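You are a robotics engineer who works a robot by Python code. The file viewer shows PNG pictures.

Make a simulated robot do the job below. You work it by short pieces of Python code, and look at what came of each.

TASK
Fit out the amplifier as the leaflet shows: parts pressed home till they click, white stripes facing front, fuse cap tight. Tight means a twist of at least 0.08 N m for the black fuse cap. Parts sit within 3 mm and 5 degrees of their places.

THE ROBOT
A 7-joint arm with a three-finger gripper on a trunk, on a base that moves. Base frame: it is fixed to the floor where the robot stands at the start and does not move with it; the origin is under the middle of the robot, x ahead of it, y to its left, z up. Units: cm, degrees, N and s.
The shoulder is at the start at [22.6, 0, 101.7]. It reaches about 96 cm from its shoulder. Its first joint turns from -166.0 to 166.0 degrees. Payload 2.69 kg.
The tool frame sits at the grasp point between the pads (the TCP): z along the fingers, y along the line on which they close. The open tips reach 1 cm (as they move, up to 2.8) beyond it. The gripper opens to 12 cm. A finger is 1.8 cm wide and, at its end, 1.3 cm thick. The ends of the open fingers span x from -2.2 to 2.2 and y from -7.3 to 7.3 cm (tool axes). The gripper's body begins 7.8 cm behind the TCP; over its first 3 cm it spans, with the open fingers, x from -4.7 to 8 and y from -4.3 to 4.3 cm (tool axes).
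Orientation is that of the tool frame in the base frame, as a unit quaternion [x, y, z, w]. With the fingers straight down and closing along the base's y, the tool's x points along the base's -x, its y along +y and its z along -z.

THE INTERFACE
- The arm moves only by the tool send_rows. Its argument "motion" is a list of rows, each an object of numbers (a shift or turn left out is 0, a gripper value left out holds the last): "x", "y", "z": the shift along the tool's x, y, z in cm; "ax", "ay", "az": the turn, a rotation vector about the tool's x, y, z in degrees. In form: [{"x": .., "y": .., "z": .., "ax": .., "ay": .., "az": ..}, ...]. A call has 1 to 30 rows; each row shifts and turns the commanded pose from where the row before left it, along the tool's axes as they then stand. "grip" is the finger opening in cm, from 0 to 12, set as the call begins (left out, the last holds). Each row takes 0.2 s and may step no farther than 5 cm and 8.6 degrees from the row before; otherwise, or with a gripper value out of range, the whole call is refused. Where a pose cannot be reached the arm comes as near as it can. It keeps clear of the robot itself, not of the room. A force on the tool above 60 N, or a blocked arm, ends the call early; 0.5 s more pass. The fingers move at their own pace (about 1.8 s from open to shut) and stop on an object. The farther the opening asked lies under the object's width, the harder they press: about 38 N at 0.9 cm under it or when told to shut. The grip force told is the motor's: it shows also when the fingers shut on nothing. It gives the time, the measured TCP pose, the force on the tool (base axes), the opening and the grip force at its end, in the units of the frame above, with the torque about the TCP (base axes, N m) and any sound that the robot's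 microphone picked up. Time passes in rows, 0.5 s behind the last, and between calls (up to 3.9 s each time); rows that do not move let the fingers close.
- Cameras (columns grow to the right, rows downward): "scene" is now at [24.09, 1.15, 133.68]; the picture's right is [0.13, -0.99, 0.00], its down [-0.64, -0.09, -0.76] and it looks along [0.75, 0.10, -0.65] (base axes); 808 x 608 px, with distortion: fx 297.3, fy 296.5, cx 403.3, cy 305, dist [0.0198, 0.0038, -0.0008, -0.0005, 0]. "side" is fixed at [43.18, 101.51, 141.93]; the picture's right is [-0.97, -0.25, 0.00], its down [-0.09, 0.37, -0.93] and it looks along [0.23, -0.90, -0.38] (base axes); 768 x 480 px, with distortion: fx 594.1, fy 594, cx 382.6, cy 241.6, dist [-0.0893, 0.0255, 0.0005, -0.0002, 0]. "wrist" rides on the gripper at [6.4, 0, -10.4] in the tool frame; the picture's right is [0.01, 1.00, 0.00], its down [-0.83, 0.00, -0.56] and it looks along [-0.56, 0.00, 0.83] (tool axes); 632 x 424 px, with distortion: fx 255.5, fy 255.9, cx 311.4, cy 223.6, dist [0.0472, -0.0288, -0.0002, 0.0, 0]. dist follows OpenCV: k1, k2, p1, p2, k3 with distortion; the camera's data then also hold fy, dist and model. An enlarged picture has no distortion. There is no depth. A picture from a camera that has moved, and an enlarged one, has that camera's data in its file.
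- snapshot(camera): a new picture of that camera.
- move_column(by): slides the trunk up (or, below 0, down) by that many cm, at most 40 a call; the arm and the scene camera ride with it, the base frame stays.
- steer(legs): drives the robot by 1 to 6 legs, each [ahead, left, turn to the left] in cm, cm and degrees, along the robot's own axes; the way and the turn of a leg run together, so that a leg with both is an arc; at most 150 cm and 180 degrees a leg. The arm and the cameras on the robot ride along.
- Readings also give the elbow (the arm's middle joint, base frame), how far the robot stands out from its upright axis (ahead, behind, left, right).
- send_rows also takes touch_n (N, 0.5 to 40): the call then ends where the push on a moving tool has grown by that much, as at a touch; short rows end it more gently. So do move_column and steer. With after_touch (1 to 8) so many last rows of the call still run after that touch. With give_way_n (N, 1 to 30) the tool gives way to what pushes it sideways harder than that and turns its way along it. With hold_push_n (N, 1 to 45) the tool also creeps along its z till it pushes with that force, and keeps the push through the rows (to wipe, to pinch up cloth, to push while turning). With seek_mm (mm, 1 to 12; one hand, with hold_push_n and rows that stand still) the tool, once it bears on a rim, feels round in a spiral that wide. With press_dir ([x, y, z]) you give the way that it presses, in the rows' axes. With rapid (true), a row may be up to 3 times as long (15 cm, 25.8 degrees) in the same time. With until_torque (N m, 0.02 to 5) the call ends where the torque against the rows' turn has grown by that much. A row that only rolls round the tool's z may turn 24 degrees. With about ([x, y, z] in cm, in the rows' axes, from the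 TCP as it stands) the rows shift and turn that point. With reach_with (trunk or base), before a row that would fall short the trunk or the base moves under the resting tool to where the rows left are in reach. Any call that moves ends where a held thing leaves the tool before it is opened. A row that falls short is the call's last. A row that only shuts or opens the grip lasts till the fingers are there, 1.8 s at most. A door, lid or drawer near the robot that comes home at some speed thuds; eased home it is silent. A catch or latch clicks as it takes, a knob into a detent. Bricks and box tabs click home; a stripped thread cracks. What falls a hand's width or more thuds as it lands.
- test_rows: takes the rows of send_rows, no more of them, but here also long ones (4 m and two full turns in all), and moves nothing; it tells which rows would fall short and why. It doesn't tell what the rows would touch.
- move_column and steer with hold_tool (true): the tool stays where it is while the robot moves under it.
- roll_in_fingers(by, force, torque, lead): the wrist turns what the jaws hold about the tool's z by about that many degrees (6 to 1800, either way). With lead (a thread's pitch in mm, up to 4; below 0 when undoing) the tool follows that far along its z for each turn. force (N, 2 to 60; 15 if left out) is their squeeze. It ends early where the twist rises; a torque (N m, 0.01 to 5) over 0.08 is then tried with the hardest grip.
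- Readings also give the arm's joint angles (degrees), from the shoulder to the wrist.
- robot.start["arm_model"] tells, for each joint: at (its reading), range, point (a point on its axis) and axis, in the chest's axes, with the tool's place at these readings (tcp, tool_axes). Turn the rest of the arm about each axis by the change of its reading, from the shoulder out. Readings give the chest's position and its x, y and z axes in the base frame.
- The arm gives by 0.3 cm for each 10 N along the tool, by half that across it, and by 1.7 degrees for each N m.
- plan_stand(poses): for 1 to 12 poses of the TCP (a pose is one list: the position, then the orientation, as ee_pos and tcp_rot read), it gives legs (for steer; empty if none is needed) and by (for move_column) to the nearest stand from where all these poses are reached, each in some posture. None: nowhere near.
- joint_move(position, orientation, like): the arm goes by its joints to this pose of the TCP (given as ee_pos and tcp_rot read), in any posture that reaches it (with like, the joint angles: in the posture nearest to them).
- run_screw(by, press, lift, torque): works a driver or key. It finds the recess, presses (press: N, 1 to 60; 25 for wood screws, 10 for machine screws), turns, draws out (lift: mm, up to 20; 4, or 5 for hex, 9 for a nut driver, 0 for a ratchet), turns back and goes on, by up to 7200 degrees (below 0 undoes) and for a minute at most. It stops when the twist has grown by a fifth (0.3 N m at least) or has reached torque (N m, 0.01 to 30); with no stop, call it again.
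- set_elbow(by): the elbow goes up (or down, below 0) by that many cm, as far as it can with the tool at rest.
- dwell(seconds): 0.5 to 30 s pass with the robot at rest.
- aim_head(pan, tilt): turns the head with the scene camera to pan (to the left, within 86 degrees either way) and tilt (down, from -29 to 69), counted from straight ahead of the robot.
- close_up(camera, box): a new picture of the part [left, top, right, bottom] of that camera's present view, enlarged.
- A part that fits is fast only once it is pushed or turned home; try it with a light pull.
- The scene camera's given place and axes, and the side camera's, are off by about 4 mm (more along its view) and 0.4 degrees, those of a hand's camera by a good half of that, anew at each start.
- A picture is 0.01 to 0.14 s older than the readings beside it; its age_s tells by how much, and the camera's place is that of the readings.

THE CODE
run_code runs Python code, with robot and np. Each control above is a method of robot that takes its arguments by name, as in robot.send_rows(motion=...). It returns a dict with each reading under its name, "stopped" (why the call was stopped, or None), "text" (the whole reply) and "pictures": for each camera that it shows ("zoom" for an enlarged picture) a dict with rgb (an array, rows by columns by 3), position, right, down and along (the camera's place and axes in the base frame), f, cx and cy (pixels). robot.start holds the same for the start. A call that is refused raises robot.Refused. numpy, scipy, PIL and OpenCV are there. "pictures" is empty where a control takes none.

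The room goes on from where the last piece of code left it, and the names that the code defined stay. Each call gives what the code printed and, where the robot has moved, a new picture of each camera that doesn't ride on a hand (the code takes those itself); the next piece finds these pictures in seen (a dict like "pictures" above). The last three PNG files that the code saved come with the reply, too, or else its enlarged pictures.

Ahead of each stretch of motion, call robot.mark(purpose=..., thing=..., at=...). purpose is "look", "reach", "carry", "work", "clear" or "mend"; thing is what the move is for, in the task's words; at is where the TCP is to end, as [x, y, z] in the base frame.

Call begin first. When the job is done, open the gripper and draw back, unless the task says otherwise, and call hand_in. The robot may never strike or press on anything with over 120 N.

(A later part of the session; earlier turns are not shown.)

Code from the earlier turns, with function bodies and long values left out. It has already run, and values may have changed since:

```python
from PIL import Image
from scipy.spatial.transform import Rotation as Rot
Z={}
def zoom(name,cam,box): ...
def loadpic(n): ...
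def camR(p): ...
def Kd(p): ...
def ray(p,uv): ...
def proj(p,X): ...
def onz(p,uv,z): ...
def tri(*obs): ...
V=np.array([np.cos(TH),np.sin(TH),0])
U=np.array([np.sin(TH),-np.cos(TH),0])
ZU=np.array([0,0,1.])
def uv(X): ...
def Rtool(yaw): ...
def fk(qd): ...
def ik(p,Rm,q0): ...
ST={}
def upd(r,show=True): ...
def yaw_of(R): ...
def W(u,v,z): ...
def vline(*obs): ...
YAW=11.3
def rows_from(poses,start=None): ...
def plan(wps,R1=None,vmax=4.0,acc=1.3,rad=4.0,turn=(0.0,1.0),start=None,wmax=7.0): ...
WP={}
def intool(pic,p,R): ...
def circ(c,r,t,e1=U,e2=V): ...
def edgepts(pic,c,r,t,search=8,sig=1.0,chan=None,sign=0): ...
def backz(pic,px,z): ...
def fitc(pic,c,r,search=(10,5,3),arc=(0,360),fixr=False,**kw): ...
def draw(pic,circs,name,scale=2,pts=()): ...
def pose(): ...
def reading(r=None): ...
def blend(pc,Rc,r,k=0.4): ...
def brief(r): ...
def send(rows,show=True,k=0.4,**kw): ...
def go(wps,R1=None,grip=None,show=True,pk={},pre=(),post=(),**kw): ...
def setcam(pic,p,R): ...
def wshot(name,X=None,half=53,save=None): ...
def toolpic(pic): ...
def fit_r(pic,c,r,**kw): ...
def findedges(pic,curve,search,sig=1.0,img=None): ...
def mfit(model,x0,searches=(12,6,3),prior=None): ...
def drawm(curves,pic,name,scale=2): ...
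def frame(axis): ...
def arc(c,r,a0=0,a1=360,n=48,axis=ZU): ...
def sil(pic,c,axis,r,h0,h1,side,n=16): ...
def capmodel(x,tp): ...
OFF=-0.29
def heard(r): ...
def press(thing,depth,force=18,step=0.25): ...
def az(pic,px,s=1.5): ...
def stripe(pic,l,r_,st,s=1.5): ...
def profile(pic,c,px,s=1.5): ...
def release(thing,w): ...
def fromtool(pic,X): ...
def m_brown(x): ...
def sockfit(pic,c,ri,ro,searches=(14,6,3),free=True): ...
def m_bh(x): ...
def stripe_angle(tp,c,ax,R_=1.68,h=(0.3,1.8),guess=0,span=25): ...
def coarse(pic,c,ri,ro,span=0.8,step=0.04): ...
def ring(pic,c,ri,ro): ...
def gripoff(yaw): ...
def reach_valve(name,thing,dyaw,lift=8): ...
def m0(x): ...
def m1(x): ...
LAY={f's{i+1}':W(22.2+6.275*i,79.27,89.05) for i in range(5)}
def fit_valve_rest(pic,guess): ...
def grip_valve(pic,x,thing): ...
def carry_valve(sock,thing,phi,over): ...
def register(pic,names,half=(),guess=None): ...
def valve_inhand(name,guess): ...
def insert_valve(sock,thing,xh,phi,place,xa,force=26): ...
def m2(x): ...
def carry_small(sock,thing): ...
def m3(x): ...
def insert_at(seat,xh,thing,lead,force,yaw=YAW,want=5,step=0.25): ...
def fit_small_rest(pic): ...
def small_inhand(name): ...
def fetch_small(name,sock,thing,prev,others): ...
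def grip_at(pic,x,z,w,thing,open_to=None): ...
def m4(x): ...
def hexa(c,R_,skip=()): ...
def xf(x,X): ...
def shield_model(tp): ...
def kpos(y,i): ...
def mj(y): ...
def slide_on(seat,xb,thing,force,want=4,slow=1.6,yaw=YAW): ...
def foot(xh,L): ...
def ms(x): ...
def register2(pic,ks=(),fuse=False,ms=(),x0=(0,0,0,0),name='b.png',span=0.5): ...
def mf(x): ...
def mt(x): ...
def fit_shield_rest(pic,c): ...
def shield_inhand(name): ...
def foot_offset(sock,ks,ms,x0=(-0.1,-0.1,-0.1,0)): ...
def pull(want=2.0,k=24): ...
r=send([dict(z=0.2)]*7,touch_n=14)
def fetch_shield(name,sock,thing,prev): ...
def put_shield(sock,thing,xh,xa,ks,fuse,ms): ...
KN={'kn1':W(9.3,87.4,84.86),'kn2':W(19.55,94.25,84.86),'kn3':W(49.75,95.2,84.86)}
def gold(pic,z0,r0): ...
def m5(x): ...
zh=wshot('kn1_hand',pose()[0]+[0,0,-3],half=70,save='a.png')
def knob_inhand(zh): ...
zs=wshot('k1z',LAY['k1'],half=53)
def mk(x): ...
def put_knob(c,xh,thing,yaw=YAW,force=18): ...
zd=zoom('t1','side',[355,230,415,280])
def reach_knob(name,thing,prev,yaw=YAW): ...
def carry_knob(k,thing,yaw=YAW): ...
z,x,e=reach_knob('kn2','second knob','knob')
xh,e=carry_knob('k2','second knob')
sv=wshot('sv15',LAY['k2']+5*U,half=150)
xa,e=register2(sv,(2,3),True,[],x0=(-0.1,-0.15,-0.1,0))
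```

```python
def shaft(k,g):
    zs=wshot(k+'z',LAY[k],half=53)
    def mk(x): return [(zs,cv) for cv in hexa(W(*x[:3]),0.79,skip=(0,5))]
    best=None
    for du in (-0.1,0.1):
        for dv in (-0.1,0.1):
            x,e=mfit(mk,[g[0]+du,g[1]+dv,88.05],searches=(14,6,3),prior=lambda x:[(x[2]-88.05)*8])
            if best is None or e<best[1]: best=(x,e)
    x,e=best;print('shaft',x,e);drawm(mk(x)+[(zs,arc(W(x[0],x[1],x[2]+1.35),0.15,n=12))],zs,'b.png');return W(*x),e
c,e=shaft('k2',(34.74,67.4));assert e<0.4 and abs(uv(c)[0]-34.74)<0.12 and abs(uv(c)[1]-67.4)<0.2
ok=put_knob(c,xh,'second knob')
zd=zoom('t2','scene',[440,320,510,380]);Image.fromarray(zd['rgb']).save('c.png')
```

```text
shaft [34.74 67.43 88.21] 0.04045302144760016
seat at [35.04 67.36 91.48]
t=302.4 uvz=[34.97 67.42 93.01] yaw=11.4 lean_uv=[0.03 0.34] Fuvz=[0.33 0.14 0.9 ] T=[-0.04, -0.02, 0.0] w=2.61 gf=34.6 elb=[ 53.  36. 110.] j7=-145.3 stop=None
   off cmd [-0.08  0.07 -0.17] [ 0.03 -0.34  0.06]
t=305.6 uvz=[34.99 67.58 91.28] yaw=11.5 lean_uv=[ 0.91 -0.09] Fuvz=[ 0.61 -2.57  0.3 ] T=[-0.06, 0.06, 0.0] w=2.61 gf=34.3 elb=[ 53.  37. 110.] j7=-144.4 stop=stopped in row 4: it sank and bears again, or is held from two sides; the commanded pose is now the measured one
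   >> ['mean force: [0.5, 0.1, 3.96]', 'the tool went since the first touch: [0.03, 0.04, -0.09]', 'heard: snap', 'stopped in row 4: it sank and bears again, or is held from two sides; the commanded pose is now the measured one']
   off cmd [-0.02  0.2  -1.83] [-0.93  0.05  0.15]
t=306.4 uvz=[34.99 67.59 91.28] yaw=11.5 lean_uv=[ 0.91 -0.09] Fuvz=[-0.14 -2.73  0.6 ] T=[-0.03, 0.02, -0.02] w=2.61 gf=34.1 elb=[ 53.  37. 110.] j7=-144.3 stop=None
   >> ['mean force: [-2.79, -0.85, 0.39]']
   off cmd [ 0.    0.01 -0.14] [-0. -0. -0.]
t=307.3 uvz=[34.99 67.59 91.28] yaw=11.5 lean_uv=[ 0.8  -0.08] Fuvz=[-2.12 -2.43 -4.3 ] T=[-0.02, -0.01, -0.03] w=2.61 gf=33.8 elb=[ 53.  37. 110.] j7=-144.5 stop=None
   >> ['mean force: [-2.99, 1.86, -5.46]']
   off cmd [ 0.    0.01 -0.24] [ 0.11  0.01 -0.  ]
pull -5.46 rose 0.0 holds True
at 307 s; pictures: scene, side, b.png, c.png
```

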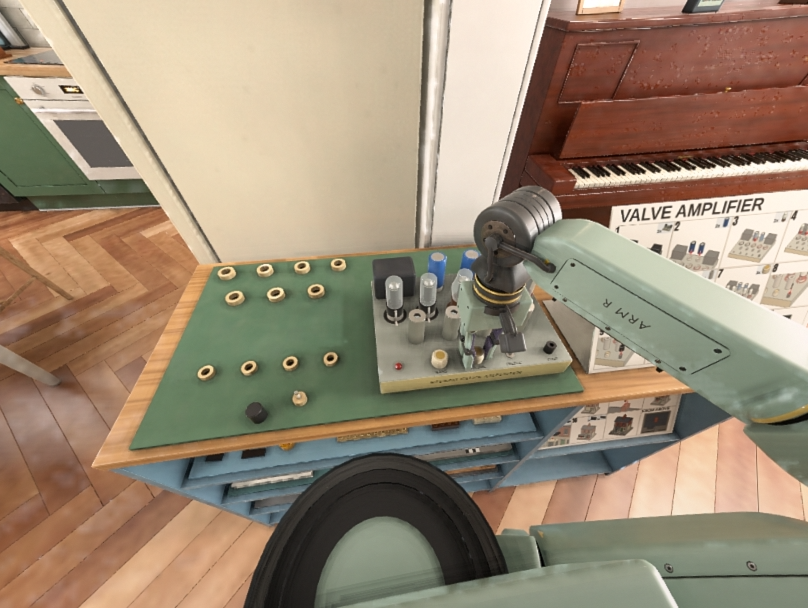

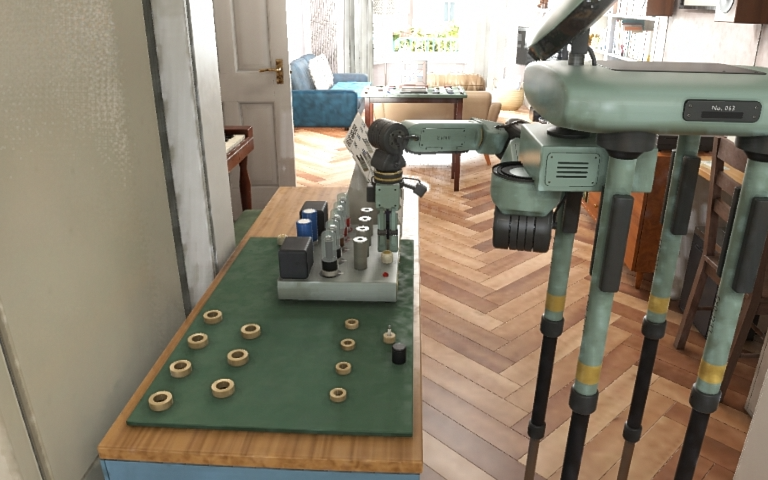

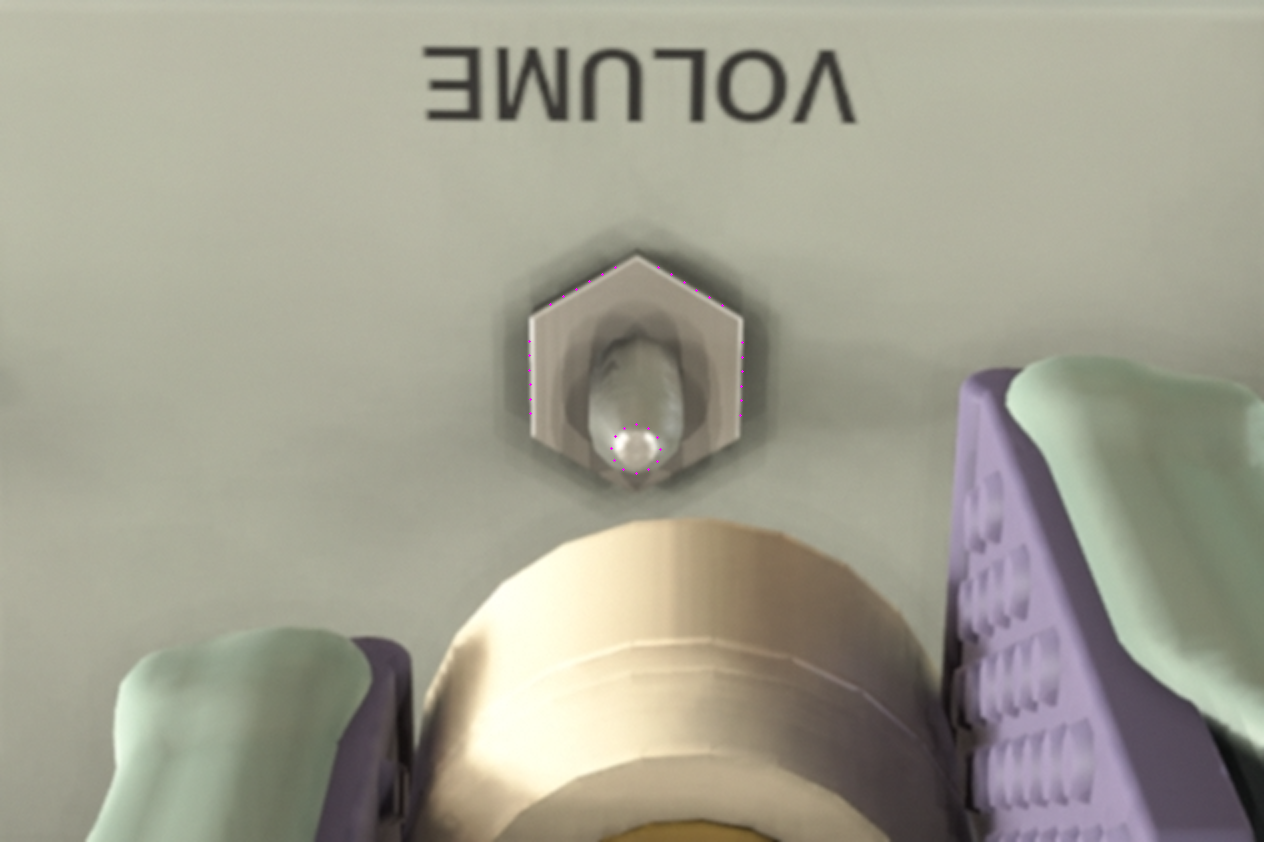

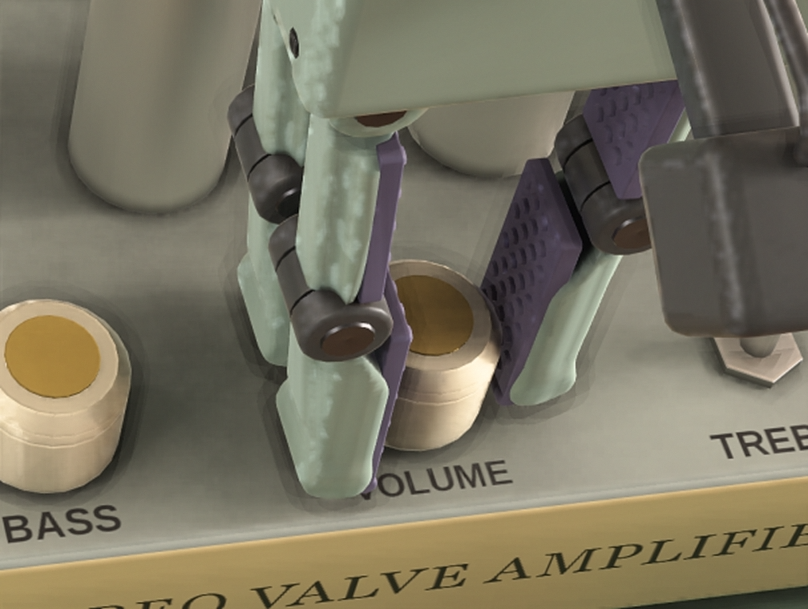

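```python
YK=YAW-18
z,x,e=reach_knob('kn3','third knob','second knob',yaw=YK)
def forearm_gap():
    C=np.array(ST['chest position']);Ax=np.array(ST['chest axes']).T
    t,Rm,pts=fk(np.array(ST['joint angles']));el=C+Ax@pts[3];wr=C+Ax@pts[5]
    best=1e9
    for s in np.linspace(0,1,30):
        q_=W(57.2,80.1,107.9)*s+W(56.2,65.5,83)*(1-s);d=wr-el;u_=np.clip((q_-el)@d/(d@d),0,1);best=min(best,np.linalg.norm(el+u_*d-q_))
    print('elbow',uv(el),'wrist',uv(wr),'forearm axis to leaflet edge',round(best,1));return best
forearm_gap()
zd=zoom('t2','scene',[470,130,690,330]);Image.fromarray(zd['rgb']).save('b.png')
```

```text
t=308.5 uvz=[34.98 67.59 91.28] yaw=11.5 lean_uv=[0.92 0.03] Fuvz=[ 0.59 -0.12 -0.8 ] T=[0.0, -0.02, 0.0] w=3.97 gf=0.1 elb=[ 53.  37. 110.] j7=-144.4 stop=None
   >> ['mean force: [0.04, -0.03, 0.01]']
   off cmd [-0.01 -0.   -0.14] [-0.03 -0.12  0.  ]
t=312.4 uvz=[50.15 94.97 90.61] yaw=-6.9 lean_uv=[0.17 0.19] Fuvz=[-0.49  0.1  -0.1 ] T=[0.01, -0.02, 0.06] w=3.97 gf=0.0 elb=[ 48.  59. 109.] j7=-160.0 stop=None
   off cmd [ 0.13 -0.14  0.11] [-0.13 -0.22 -0.18]
knob [-0.52  0.62 84.73] 0.24639712043178266
elbow [ 47.73  59.1  109.02] wrist [ 50.05  94.83 114.2 ] forearm axis to leaflet edge 9.1
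at 312 s; pictures: scene, side, c.png, b.png
```

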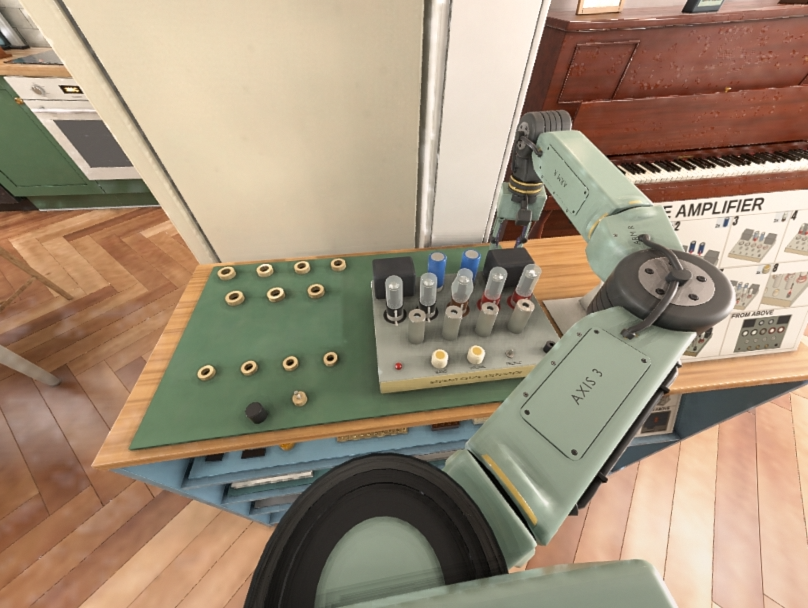

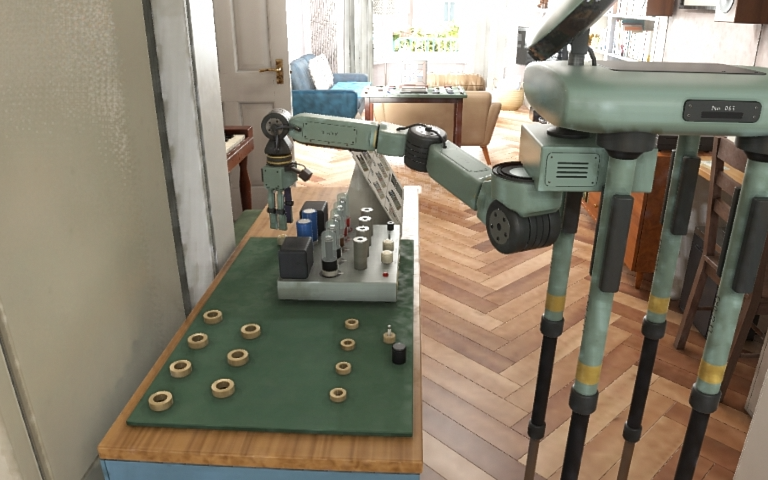

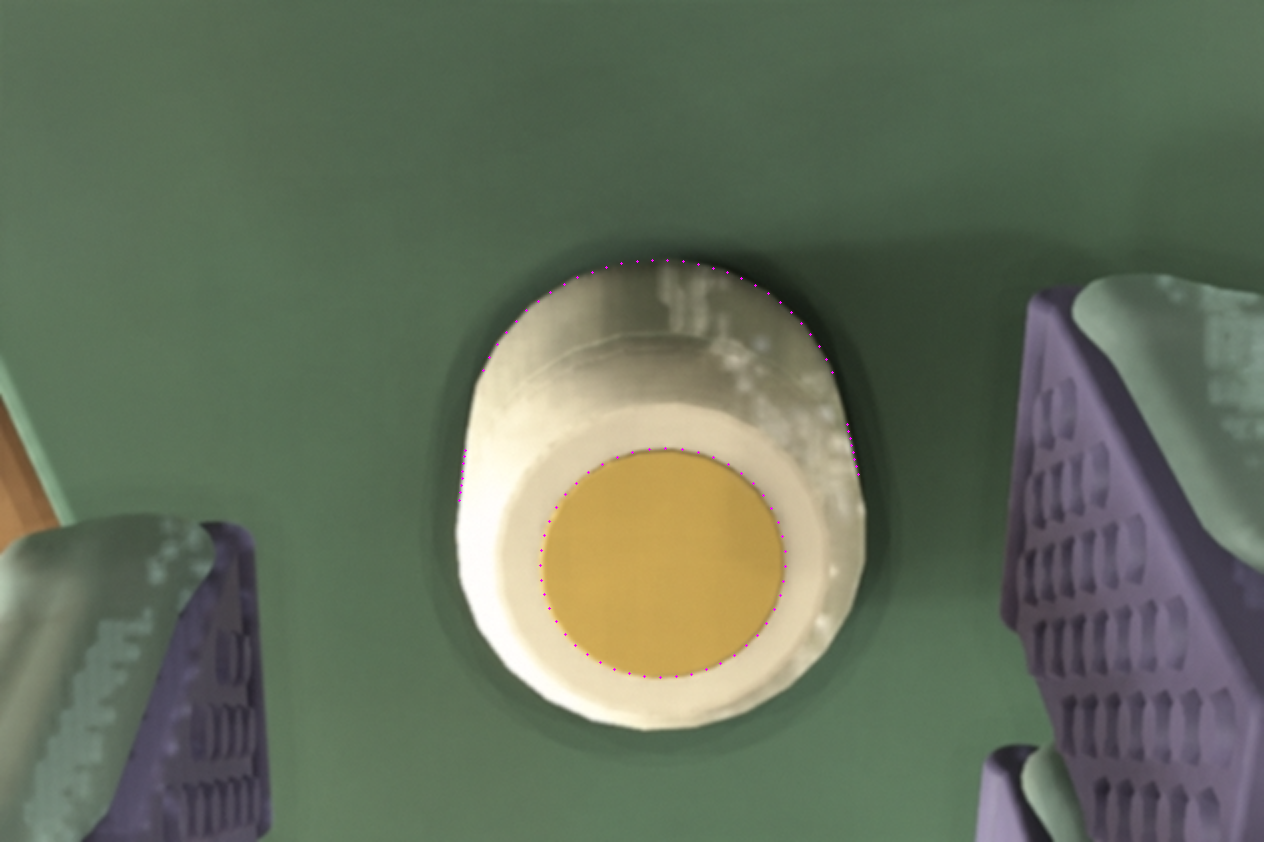

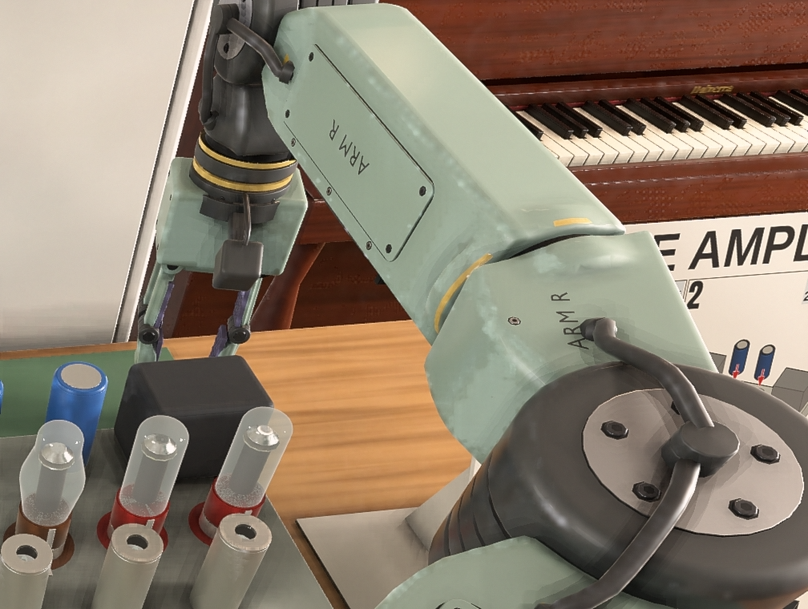

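```python
assert e<0.5
grip_at(z,[x[0],x[1]+0.1],x[2]+1.22,1.6,'third knob');forearm_gap()
def carry_knob(k,thing,yaw=YAW):
    p=pose()[0];T=LAY[k]+gripoff(yaw)-0.15*V-0.0*U;T[2]=97.3
    robot.mark(purpose='carry',thing=thing,at=list(T))
    go([np.r_[p[:2],103.6],np.r_[T[:2],103.6],T],Rtool(yaw),pk=dict(rad=[4.5,4],turn=(0.35,0.85)))
    zh=wshot('kh',pose()[0]+[0,0,-3],half=70);return knob_inhand(zh)
xh,e=carry_knob('k3','third knob');assert e<0.5
g=uv(LAY['k3']);best=None
for du in (-0.3,0,0.3):
    c,e=shaft('k3',(g[0]+du,g[1]-0.2))
    if best is None or e<best[1]: best=(c,e,du)
c,e=shaft('k3',(g[0]+best[2],g[1]-0.2))
zf=wshot('fusez',LAY['fuse'],half=53,save='c.png')
```

```text
t=313.8 uvz=[50.02 95.63 86.06] yaw=-6.7 lean_uv=[0.14 0.08] Fuvz=[-0.08 -0.39  0.2 ] T=[0.0, 0.03, -0.01] w=3.97 gf=0.0 elb=[ 48.  59. 107.] j7=-159.6 stop=None
   off cmd [-0.03 -0.09  0.11] [-0.12 -0.11  0.12]
t=314.7 uvz=[50.02 95.63 86.05] yaw=-6.7 lean_uv=[0.14 0.08] Fuvz=[-0.27  0.67  0.2 ] T=[-0.01, 0.01, -0.02] w=2.6 gf=34.3 elb=[ 48.  59. 107.] j7=-159.6 stop=None
   >> ['mean force: [0.3, -0.14, -0.04]']
   off cmd [-0.02 -0.05  0.05] [-0.07 -0.06  0.07]
elbow [ 47.95  59.49 106.77] wrist [ 50.02  95.49 109.66] forearm axis to leaflet edge 8.1
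t=318.3 uvz=[41.33 67.51 97.36] yaw=11.1 lean_uv=[ 0.11 -0.01] Fuvz=[-0.29  0.06  0.5 ] T=[0.02, -0.01, 0.0] w=2.6 gf=34.8 elb=[ 52.  34. 111.] j7=-156.7 stop=None
   off cmd [ 0.01 -0.05  0.06] [-0.11 -0.01 -0.16]
in hand [-0.3   0.03 -1.27] [ 0.06 -0.21] 0.22346500121121757 foot [-0.3   0.04 -3.31]
shaft [40.91 67.27 88.74] 0.14448733966544458
shaft [41.04 67.51 88.14] 0.04566469204097496
shaft [41.04 67.51 88.14] 0.05065774942091608
shaft [41.04 67.52 88.13] 0.04531958041100129
at 318 s; pictures: scene, side, a.png, b.png, c.png
```

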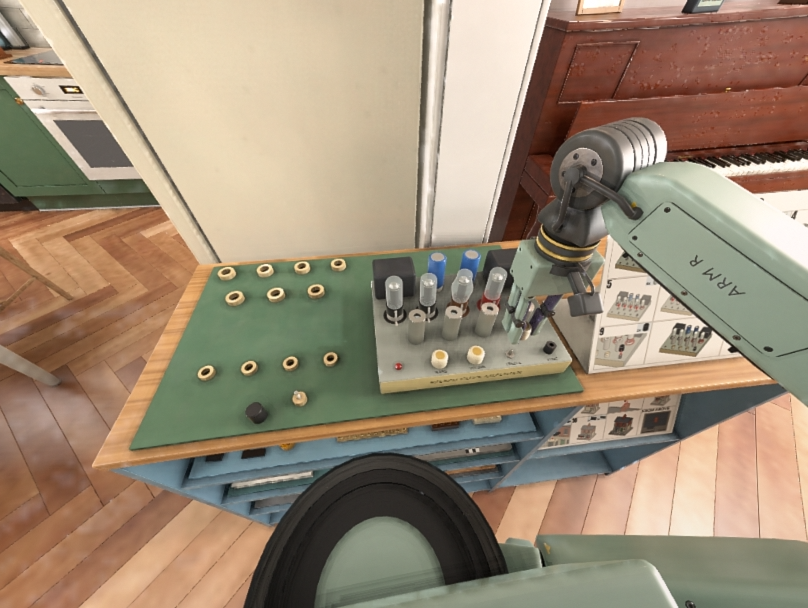

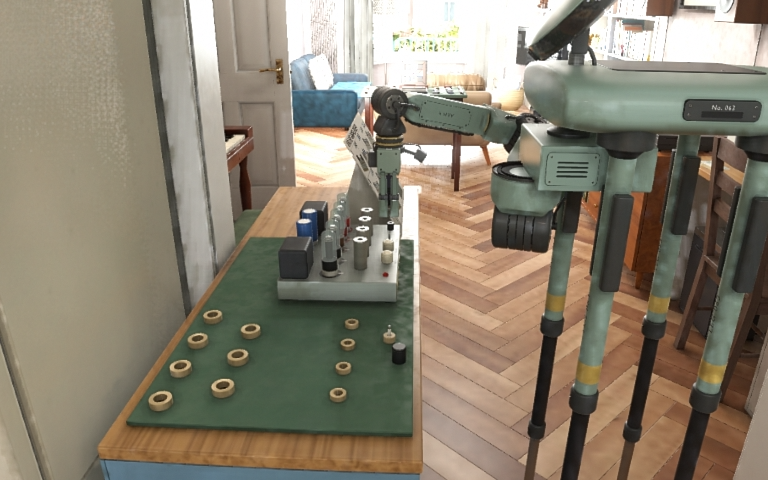

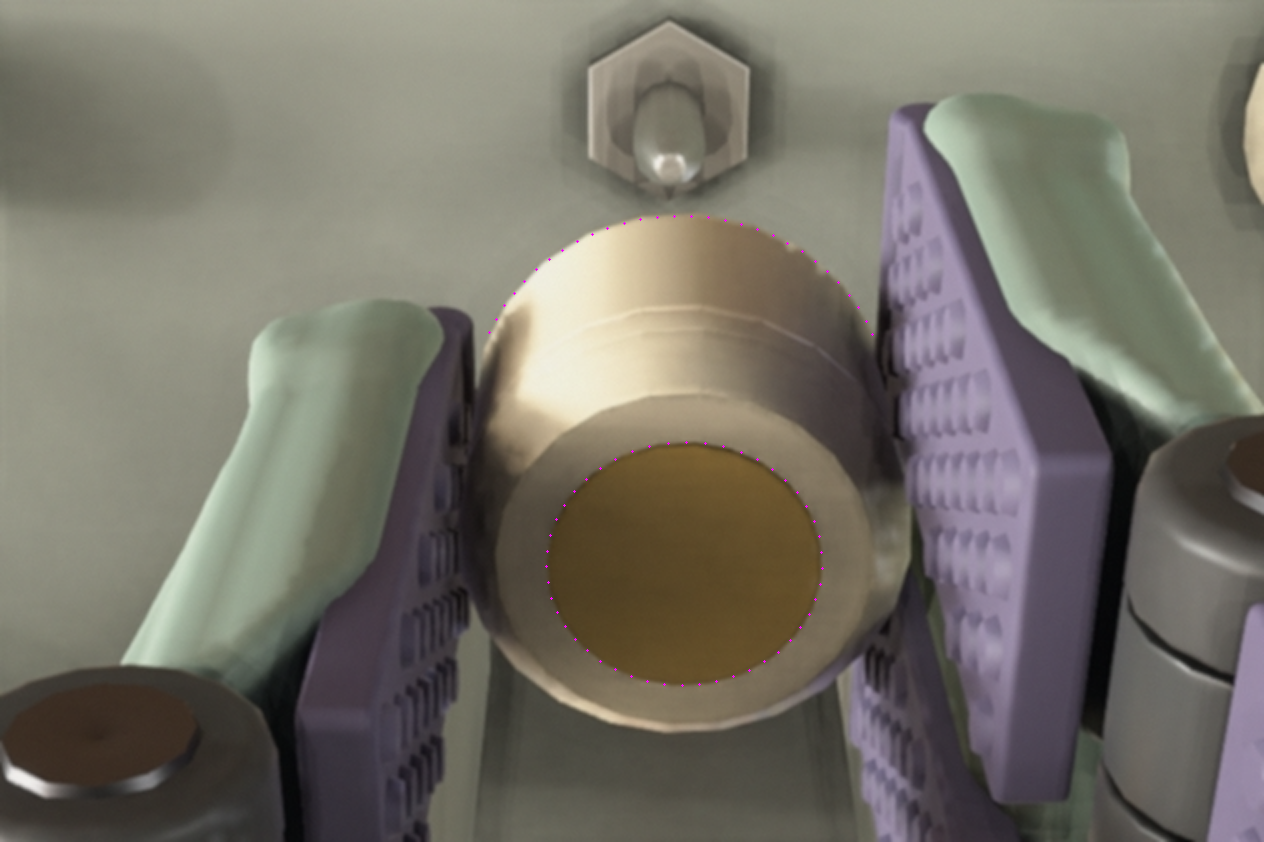

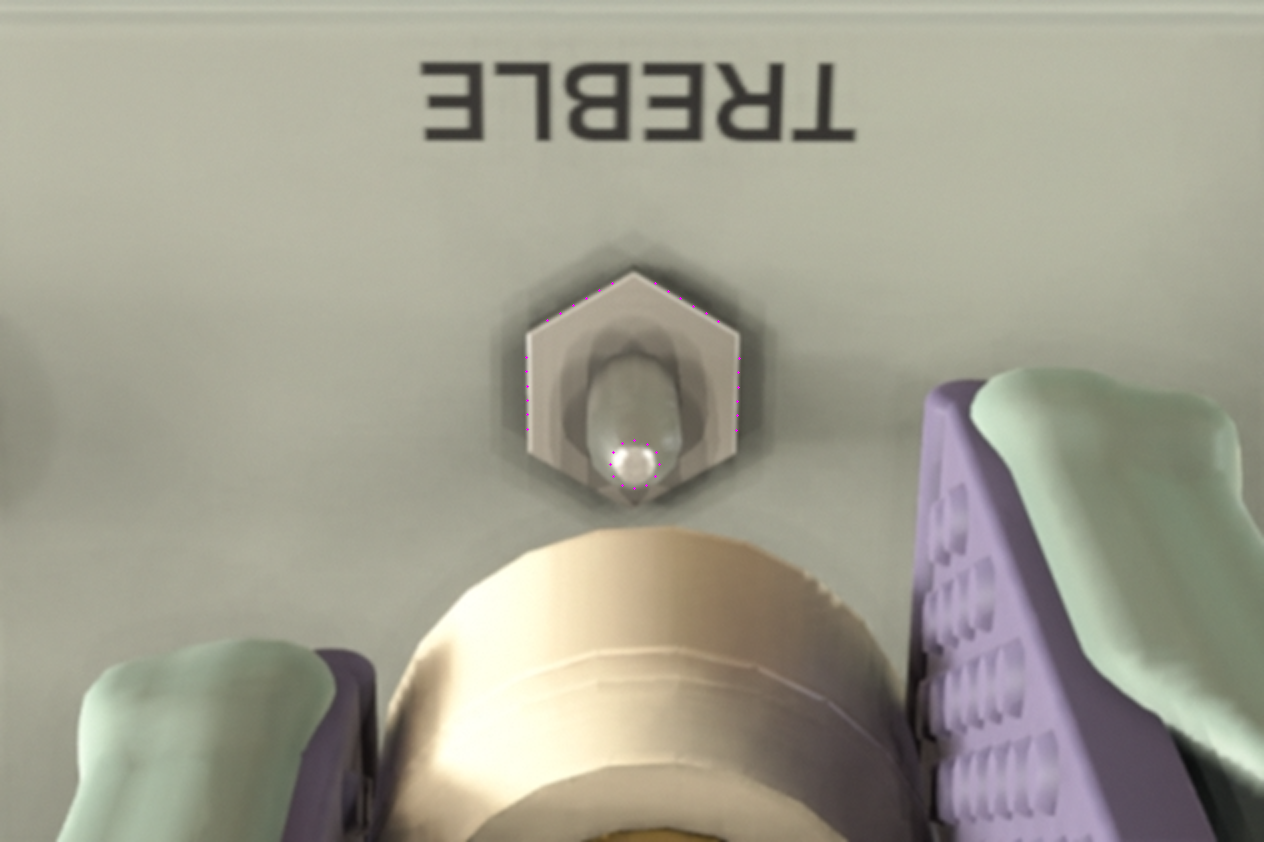

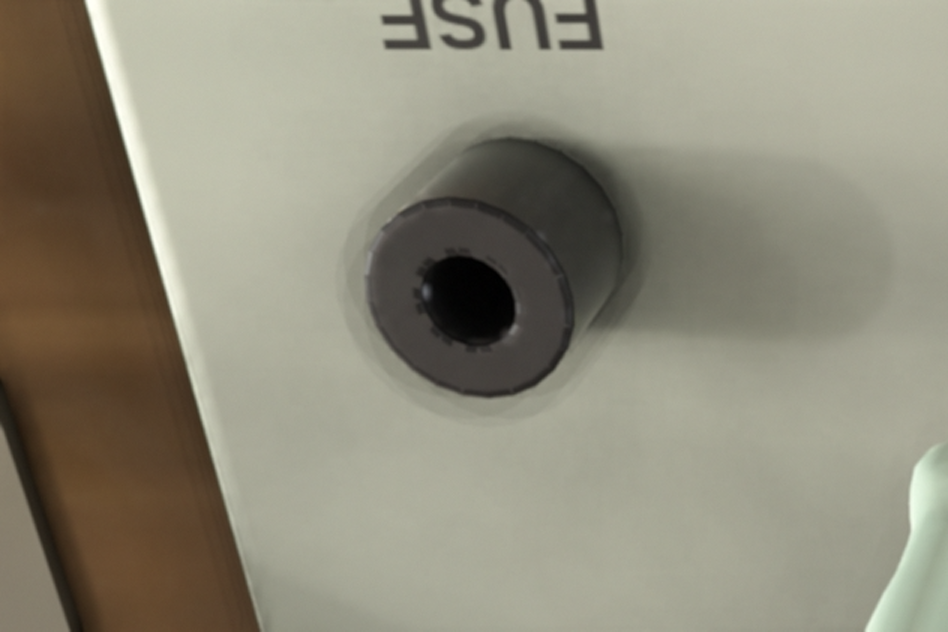

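```python
import inspect
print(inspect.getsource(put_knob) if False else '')
print(c, xh, w)
ok=put_knob(c,xh,'third knob')
print(ok)
```

```text
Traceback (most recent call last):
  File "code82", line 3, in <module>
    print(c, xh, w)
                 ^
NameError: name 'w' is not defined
at 318 s; pictures: none, as the robot has not moved
```

```python
print(c, xh)
ok=put_knob(c,xh,'third knob')
print(ok)
```

```text
[ 74.25 -27.02  88.13] [-0.3   0.03 -1.27  0.   -0.  ]
seat at [41.34 67.44 91.44]
t=319.6 uvz=[41.28 67.47 93.18] yaw=11.1 lean_uv=[0. 0.] Fuvz=[ 0.25  0.25 -0.5 ] T=[0.01, -0.01, -0.02] w=2.6 gf=34.6 elb=[ 52.  34. 109.] j7=-155.9 stop=None
   off cmd [-0.06  0.02  0.04] [ 0.    0.   -0.16]
t=323.6 uvz=[41.4  67.48 91.24] yaw=11.1 lean_uv=[0.94 0.14] Fuvz=[-0.65 -1.71  2.7 ] T=[-0.07, 0.03, -0.04] w=2.6 gf=33.6 elb=[ 53.  34. 108.] j7=-155.3 stop=stopped in row 4: it sank and bears again, or is held from two sides; the commanded pose is now the measured one
   >> ['mean force: [0.53, -1.56, 3.92]', 'the tool went since the first touch: [0.01, -0.04, -0.09]', 'heard: snap', 'stopped in row 4: it sank and bears again, or is held from two sides; the commanded pose is now the measured one']
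   off cmd [ 0.09  0.02 -1.92] [-0.89 -0.32 -0.1 ]
t=324.4 uvz=[41.4  67.48 91.25] yaw=11.1 lean_uv=[0.94 0.14] Fuvz=[-0.39  0.08 -0.4 ] T=[-0.03, -0.01, 0.0] w=2.6 gf=33.9 elb=[ 53.  34. 108.] j7=-155.3 stop=None
   >> ['mean force: [0.35, -0.27, -0.33]']
   off cmd [ 0.    0.   -0.13] [ 0. -0.  0.]
t=325.3 uvz=[41.41 67.47 91.25] yaw=11.1 lean_uv=[0.92 0.02] Fuvz=[-3.51 -2.26 -4.8 ] T=[-0.13, -0.01, 0.01] w=2.6 gf=34.2 elb=[ 53.  34. 108.] j7=-155.4 stop=None
   >> ['mean force: [-2.5, 2.65, -5.06]']
   off cmd [ 0.01 -0.   -0.2 ] [-0.01  0.11 -0.  ]
pull -5.06 rose 0.01 holds True
True
at 325 s; pictures: scene, side
```

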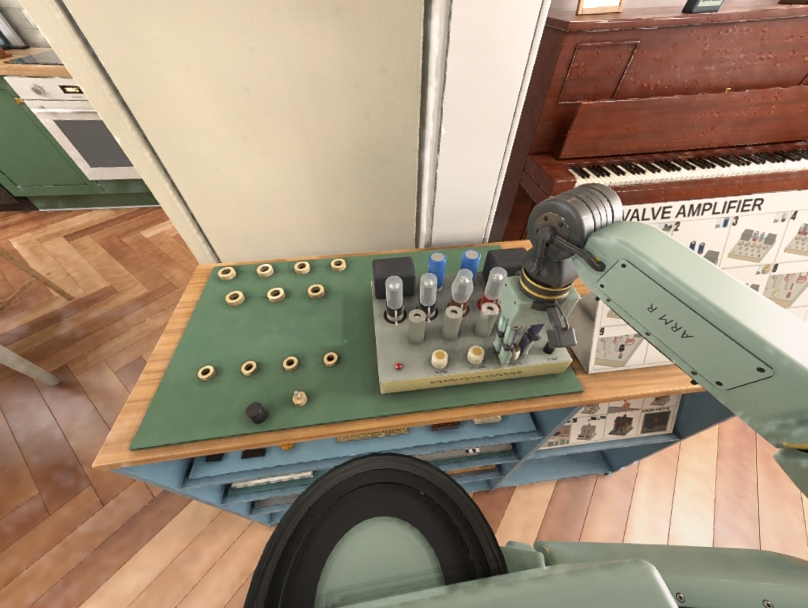

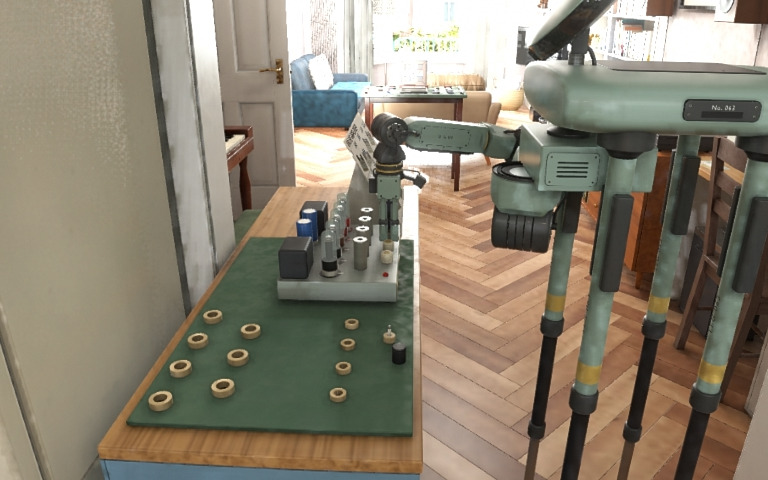

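```python
import inspect
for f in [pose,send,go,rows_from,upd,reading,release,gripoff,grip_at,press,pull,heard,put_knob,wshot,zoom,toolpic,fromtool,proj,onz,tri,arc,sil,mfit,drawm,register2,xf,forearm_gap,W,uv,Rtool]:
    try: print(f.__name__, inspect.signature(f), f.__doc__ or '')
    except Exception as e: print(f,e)
print(LAY.keys())
zoom('fz1','scene',[235,375,325,435])
zoom('fz2','side',[365,310,425,375])
print(Z['fz1'].keys())
from PIL import Image
Image.fromarray(Z['fz1']['rgb']).save('a.png'); Image.fromarray(Z['fz2']['rgb']).save('b.png')
Image.fromarray(WP['fusez']['rgb']).save('c.png')
```

```text
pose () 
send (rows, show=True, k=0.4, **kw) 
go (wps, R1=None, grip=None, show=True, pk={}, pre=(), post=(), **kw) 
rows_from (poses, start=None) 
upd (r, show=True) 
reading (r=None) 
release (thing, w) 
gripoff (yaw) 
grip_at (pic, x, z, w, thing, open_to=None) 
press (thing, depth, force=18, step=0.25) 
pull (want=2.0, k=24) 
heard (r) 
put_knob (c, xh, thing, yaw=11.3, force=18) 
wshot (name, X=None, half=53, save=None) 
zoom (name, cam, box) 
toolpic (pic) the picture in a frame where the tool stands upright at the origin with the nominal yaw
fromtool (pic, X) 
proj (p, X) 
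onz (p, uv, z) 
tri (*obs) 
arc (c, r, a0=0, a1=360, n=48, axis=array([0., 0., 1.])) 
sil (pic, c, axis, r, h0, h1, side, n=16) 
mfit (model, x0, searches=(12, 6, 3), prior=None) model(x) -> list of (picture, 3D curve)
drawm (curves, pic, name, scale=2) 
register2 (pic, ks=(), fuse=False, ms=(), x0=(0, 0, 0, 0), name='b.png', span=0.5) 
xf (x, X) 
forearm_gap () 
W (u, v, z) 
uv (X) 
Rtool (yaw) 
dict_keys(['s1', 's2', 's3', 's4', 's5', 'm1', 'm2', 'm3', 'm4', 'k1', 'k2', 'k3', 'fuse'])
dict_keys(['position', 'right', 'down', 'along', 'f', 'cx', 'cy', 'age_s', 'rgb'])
at 325 s; pictures: a.png, b.png, c.png
```

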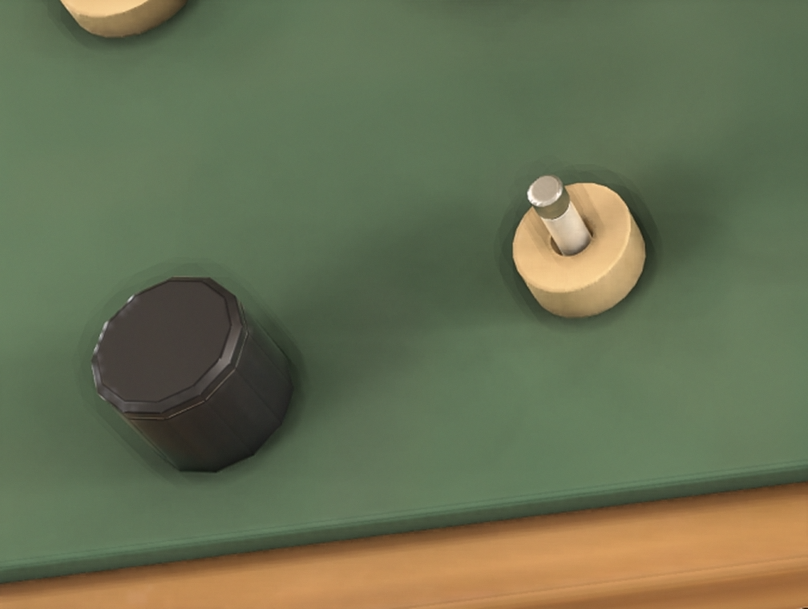

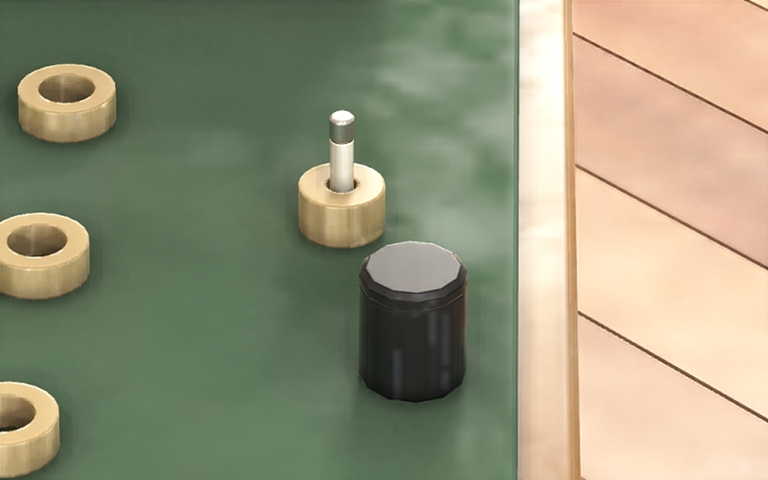

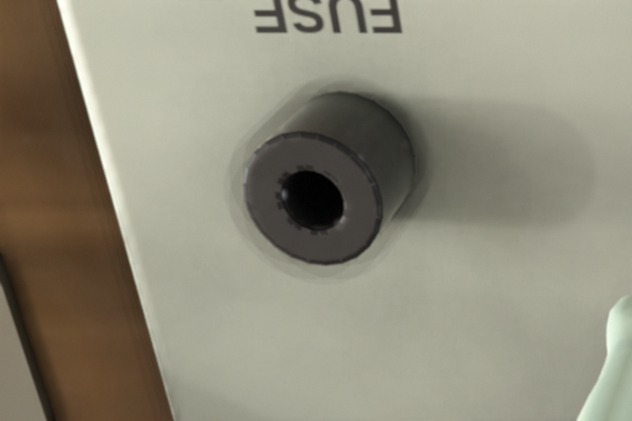

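```python
p,R=pose()
print(uv(p))
q=proj(seen['side'],p); print(q)
zoom('fing','side',[int(q[0]-32),int(q[1]-24),int(q[0]+32),int(q[1]+16)])
Image.fromarray(Z['fing']['rgb']).save('a.png')
r=robot.snapshot(camera='wrist'); WP['k3full']=r['pictures']['wrist']
Image.fromarray(WP['k3full']['rgb']).resize((1264,848)).save('b.png')
wshot('fuse_k3',W(47.99,67.6,89.2),half=53,save='c.png')
print(Z['fing']['f'], np.linalg.norm(np.array(Z['fing']['position'])-p))
```

```text
[41.41 67.47 91.37]
[[390.66 226.44]]
Traceback (most recent call last):
  File "code85", line 4, in <module>
    zoom('fing','side',[int(q[0]-32),int(q[1]-24),int(q[0]+32),int(q[1]+16)])
                        ~~~^^^^^^^^^
TypeError: only length-1 arrays can be converted to Python scalars
at 325 s; pictures: none, as the robot has not moved
```

```python
q=proj(seen['side'],p)[0]
zoom('fing','side',[int(q[0]-32),int(q[1]-24),int(q[0]+32),int(q[1]+16)])
Image.fromarray(Z['fing']['rgb']).save('a.png')
r=robot.snapshot(camera='wrist'); WP['k3full']=r['pictures']['wrist']
Image.fromarray(WP['k3full']['rgb']).resize((1264,848)).save('b.png')
wshot('fuse_k3',W(47.99,67.6,89.2),half=53,save='c.png')
print(Z['fing']['f'], np.linalg.norm(np.array(Z['fing']['position'])-p))
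```

```text
7118.6 141.90429582534335
at 325 s; pictures: a.png, b.png, c.png
```

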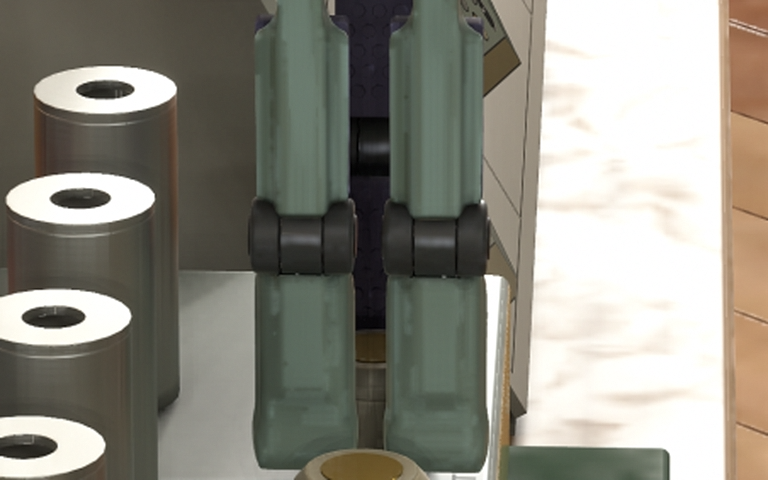

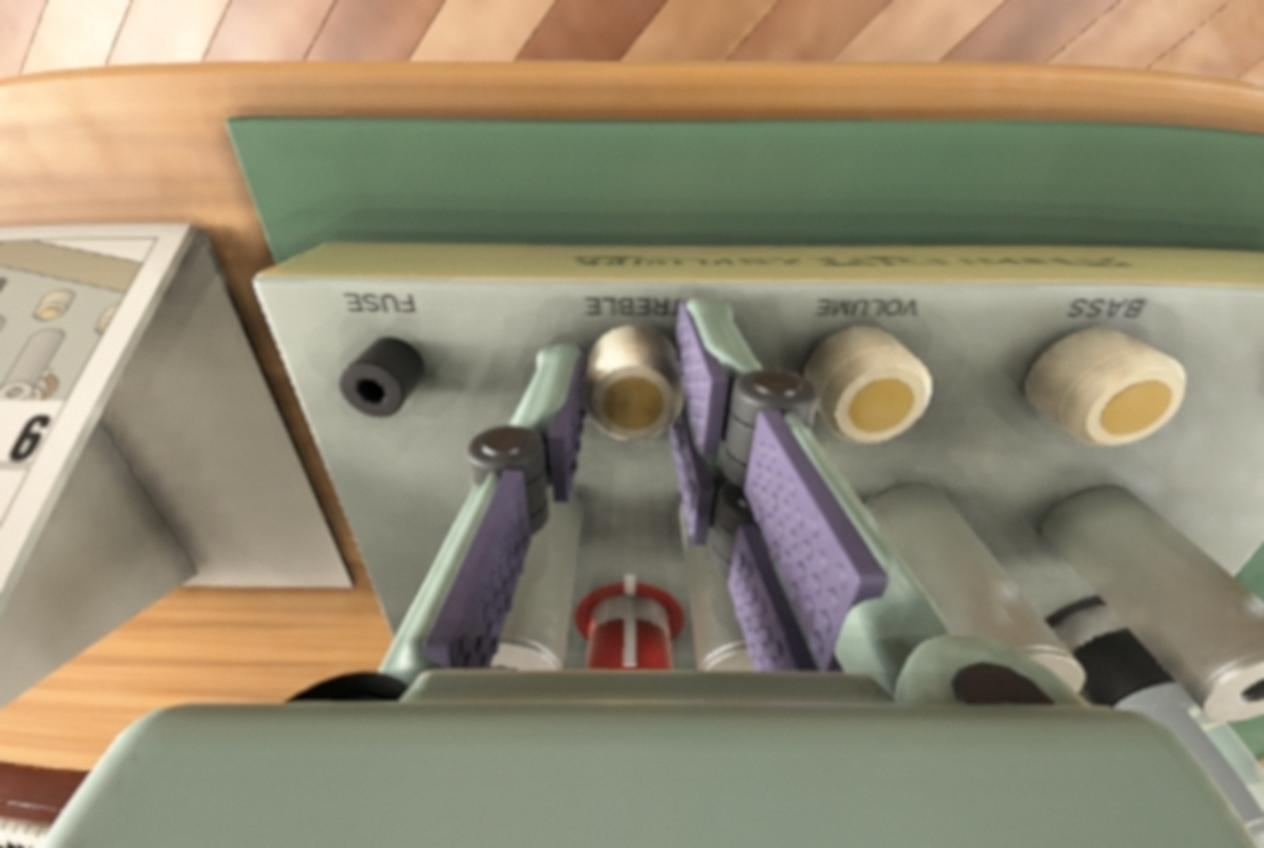

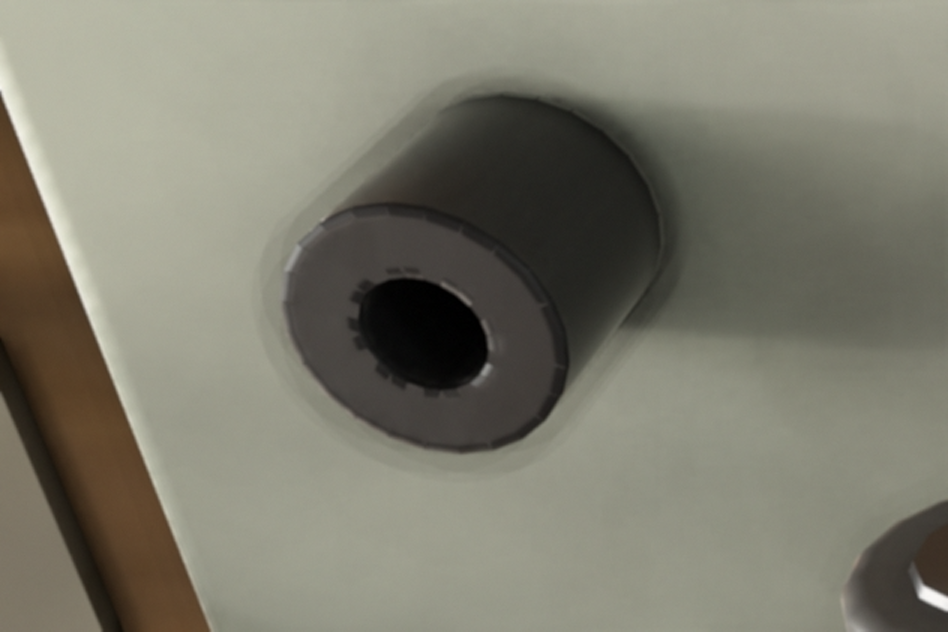

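```python
import dis
def brief(f):
    out=[]
    for i in dis.get_instructions(f):
        if i.opname in('RESUME','PUSH_NULL','PRECALL','CACHE','COPY_FREE_VARS','MAKE_CELL'): continue
        a=i.argrepr.replace('NULL + ','').replace(' + NULL','')
        out.append({'STORE_FAST':'->','CALL':'()','BINARY_OP':'','BINARY_SUBSCR':'[]','POP_TOP':';','RETURN_VALUE':'ret','KW_NAMES':'kw'}.get(i.opname,'' if i.opname.startswith('LOAD') else i.opname[:9]+':')+a)
    print(f.__name__,' '.join(out)); print()
for f in (release,gripoff,grip_at,go,press,toolpic,fromtool): brief(f)
print(list(Z.keys())); print(list(WP.keys())[-25:])
```

```text
release pose () 0 [] ->p robot mark|self 'clear' thing list p () ('purpose', 'thing', 'at') CALL_KW: ; send BUILD_MAP: BUILD_LIS: w ('grip',) CALL_KW: ret

gripoff Rot from_euler|self 'z' yaw YAW - True ('degrees',) CALL_KW: apply|self OFF UNARY_NEG: U * () ret

grip_at _g pic, x 0 [] x 1 [] 0.1 - BUILD_LIS: z, w thing, open_to () ret

go list pre () rows_from plan wps, R1 BUILD_TUP: BUILD_MAP: pk DICT_MERG: CALL_FUNC: () + list post () + ->rows grip POP_JUMP_:to L1 float grip () kw 'grip' STORE_SUB: send rows, show BUILD_TUP: BUILD_MAP: kw DICT_MERG: CALL_FUNC: ret

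press pose () 0 [] ->p robot mark|self 'work' thing list p 0 0 depth BUILD_LIS: - () ('purpose', 'thing', 'at') CALL_KW: ; int np ceil|self depth, force 23 / + 0.4 + step / () () ->n send dict step ('z',) CALL_KW: BUILD_LIS: n * force ('touch_n',) CALL_KW: ret

toolpic setcam dict pic () np zeros|self 3 () Rtool YAW () () ret

fromtool pic 'tcp' [] pic 'R' [] RN inv|self () * apply|self X () + ret

['amp_side', 'amp_back', 'amp_sc1', 'grip', 'fuse', 'p2', 'a2', 'w1', 'a3', 'g3', 'g4', 'g5', 'capsc', 'capsd', 'ampL', 'ampR', 't', 'v_sc1', 'v_sc2', 'v_sd', 't1', 't2', 'hand_sd', 'fz1', 'fz2', 'fing']
['sv11', 't5', 't6', 'sh3_h', 'sh3_hand', 'sv12', 't7', 't8', 't9', 'sh2_h', 'sh2_hand', 'sv13', 'kn1_h', 'kn1_hand', 'sv14', 'k1z', 'kn2_h', 'kh', 'sv15', 'k2z', 'kn3_h', 'k3z', 'fusez', 'k3full', 'fuse_k3']
at 325 s; pictures: none, as the robot has not moved
```

```python
for k in ('fusez','fuse_k3'): print(k, WP[k]['rgb'].shape, uv(WP[k]['tcp']), uv(np.array(WP[k]['position'])), WP[k]['f'])
# rough centres by hand (pixels of the saved views)
a=WP['fusez']; b=WP['fuse_k3']
ca=np.array([312.5,199.5]); cb=np.array([423.5,333.5])/1.5
for z in (89.4,89.6,89.8):
    print(z, uv(onz(a,ca,z)), uv(onz(b,cb,z)))
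def hm(pic,z):
    def model(x):
        c=W(x[0],x[1],z)
        return [(pic,arc(c,x[2])),(pic,arc(c,x[3]))]
    return model
for pic,c0 in ((a,ca),(b,cb)):
    s=uv(onz(pic,c0,89.6))
    res=mfit(hm(pic,89.6),[s[0],s[1],0.83,0.38],(8,5,3))
    print(res)
print(uv(tri((Z['fz1'],(546,191)),(Z['fz2'],(342,117)))[0]) if isinstance(tri((Z['fz1'],(546,191)),(Z['fz2'],(342,117))),tuple) else uv(tri((Z['fz1'],(546,191)),(Z['fz2'],(342,117)))))
```

```text
fusez (421, 632, 3) [41.32 67.54 97.32] [ 41.31  61.14 107.72] 1526.2
fuse_k3 (421, 632, 3) [41.41 67.47 91.37] [ 41.22  61.06 101.76] 1528.4
89.4 [48.09 67.63 89.4 ] [48.24 67.6  89.4 ]
89.6 [48.02 67.56 89.6 ] [48.12 67.49 89.6 ]
89.8 [47.94 67.49 89.8 ] [48.01 67.39 89.8 ]
(array([48.02, 67.57,  0.83,  0.38]), 0.37215541463835783)
(array([48.13, 67.5 ,  0.8 ,  0.38]), 0.535553636532055)
[ 3.97 66.08 86.03]
at 325 s; pictures: none, as the robot has not moved
```

```python
FU=np.array([3.97,66.08,86.03])
release('third knob',3.6)
p,R=pose()
hov=W(FU[0]+0.29,FU[1]+0.65,90.6)
robot.mark(purpose='reach',thing='fuse',at=list(hov))
u0=uv(p)
wps=[W(u0[0],u0[1],95.6),W(12,66.8,95.6),W(FU[0]+0.29,FU[1]+0.65,93.0),hov]
r=go(wps,Rtool(YAW))
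wshot('fu_h',W(FU[0],FU[1],85.2),half=45,save='a.png')
r=robot.snapshot(camera='wrist'); WP['fu_full']=r['pictures']['wrist']
Image.fromarray(WP['fu_full']['rgb']).resize((1264,848)).save('b.png')
```

```text
Traceback (most recent call last):
  File "code26", line 4, in release
    return send([{}],grip=w)
  File "code16", line 23, in send
    r=robot.send_rows(motion=rows,**kw);upd(r,show)
                                        ~~~^^^^^^^^
  File "code10", line 7, in upd
    if show: brief(r)
             ~~~~~^^^
  File "code87", line 4, in brief
    for i in dis.get_instructions(f):
             ~~~~~~~~~~~~~~~~~~~~^^^
TypeError: don't know how to disassemble dict objects
at 326 s; pictures: scene, side
```

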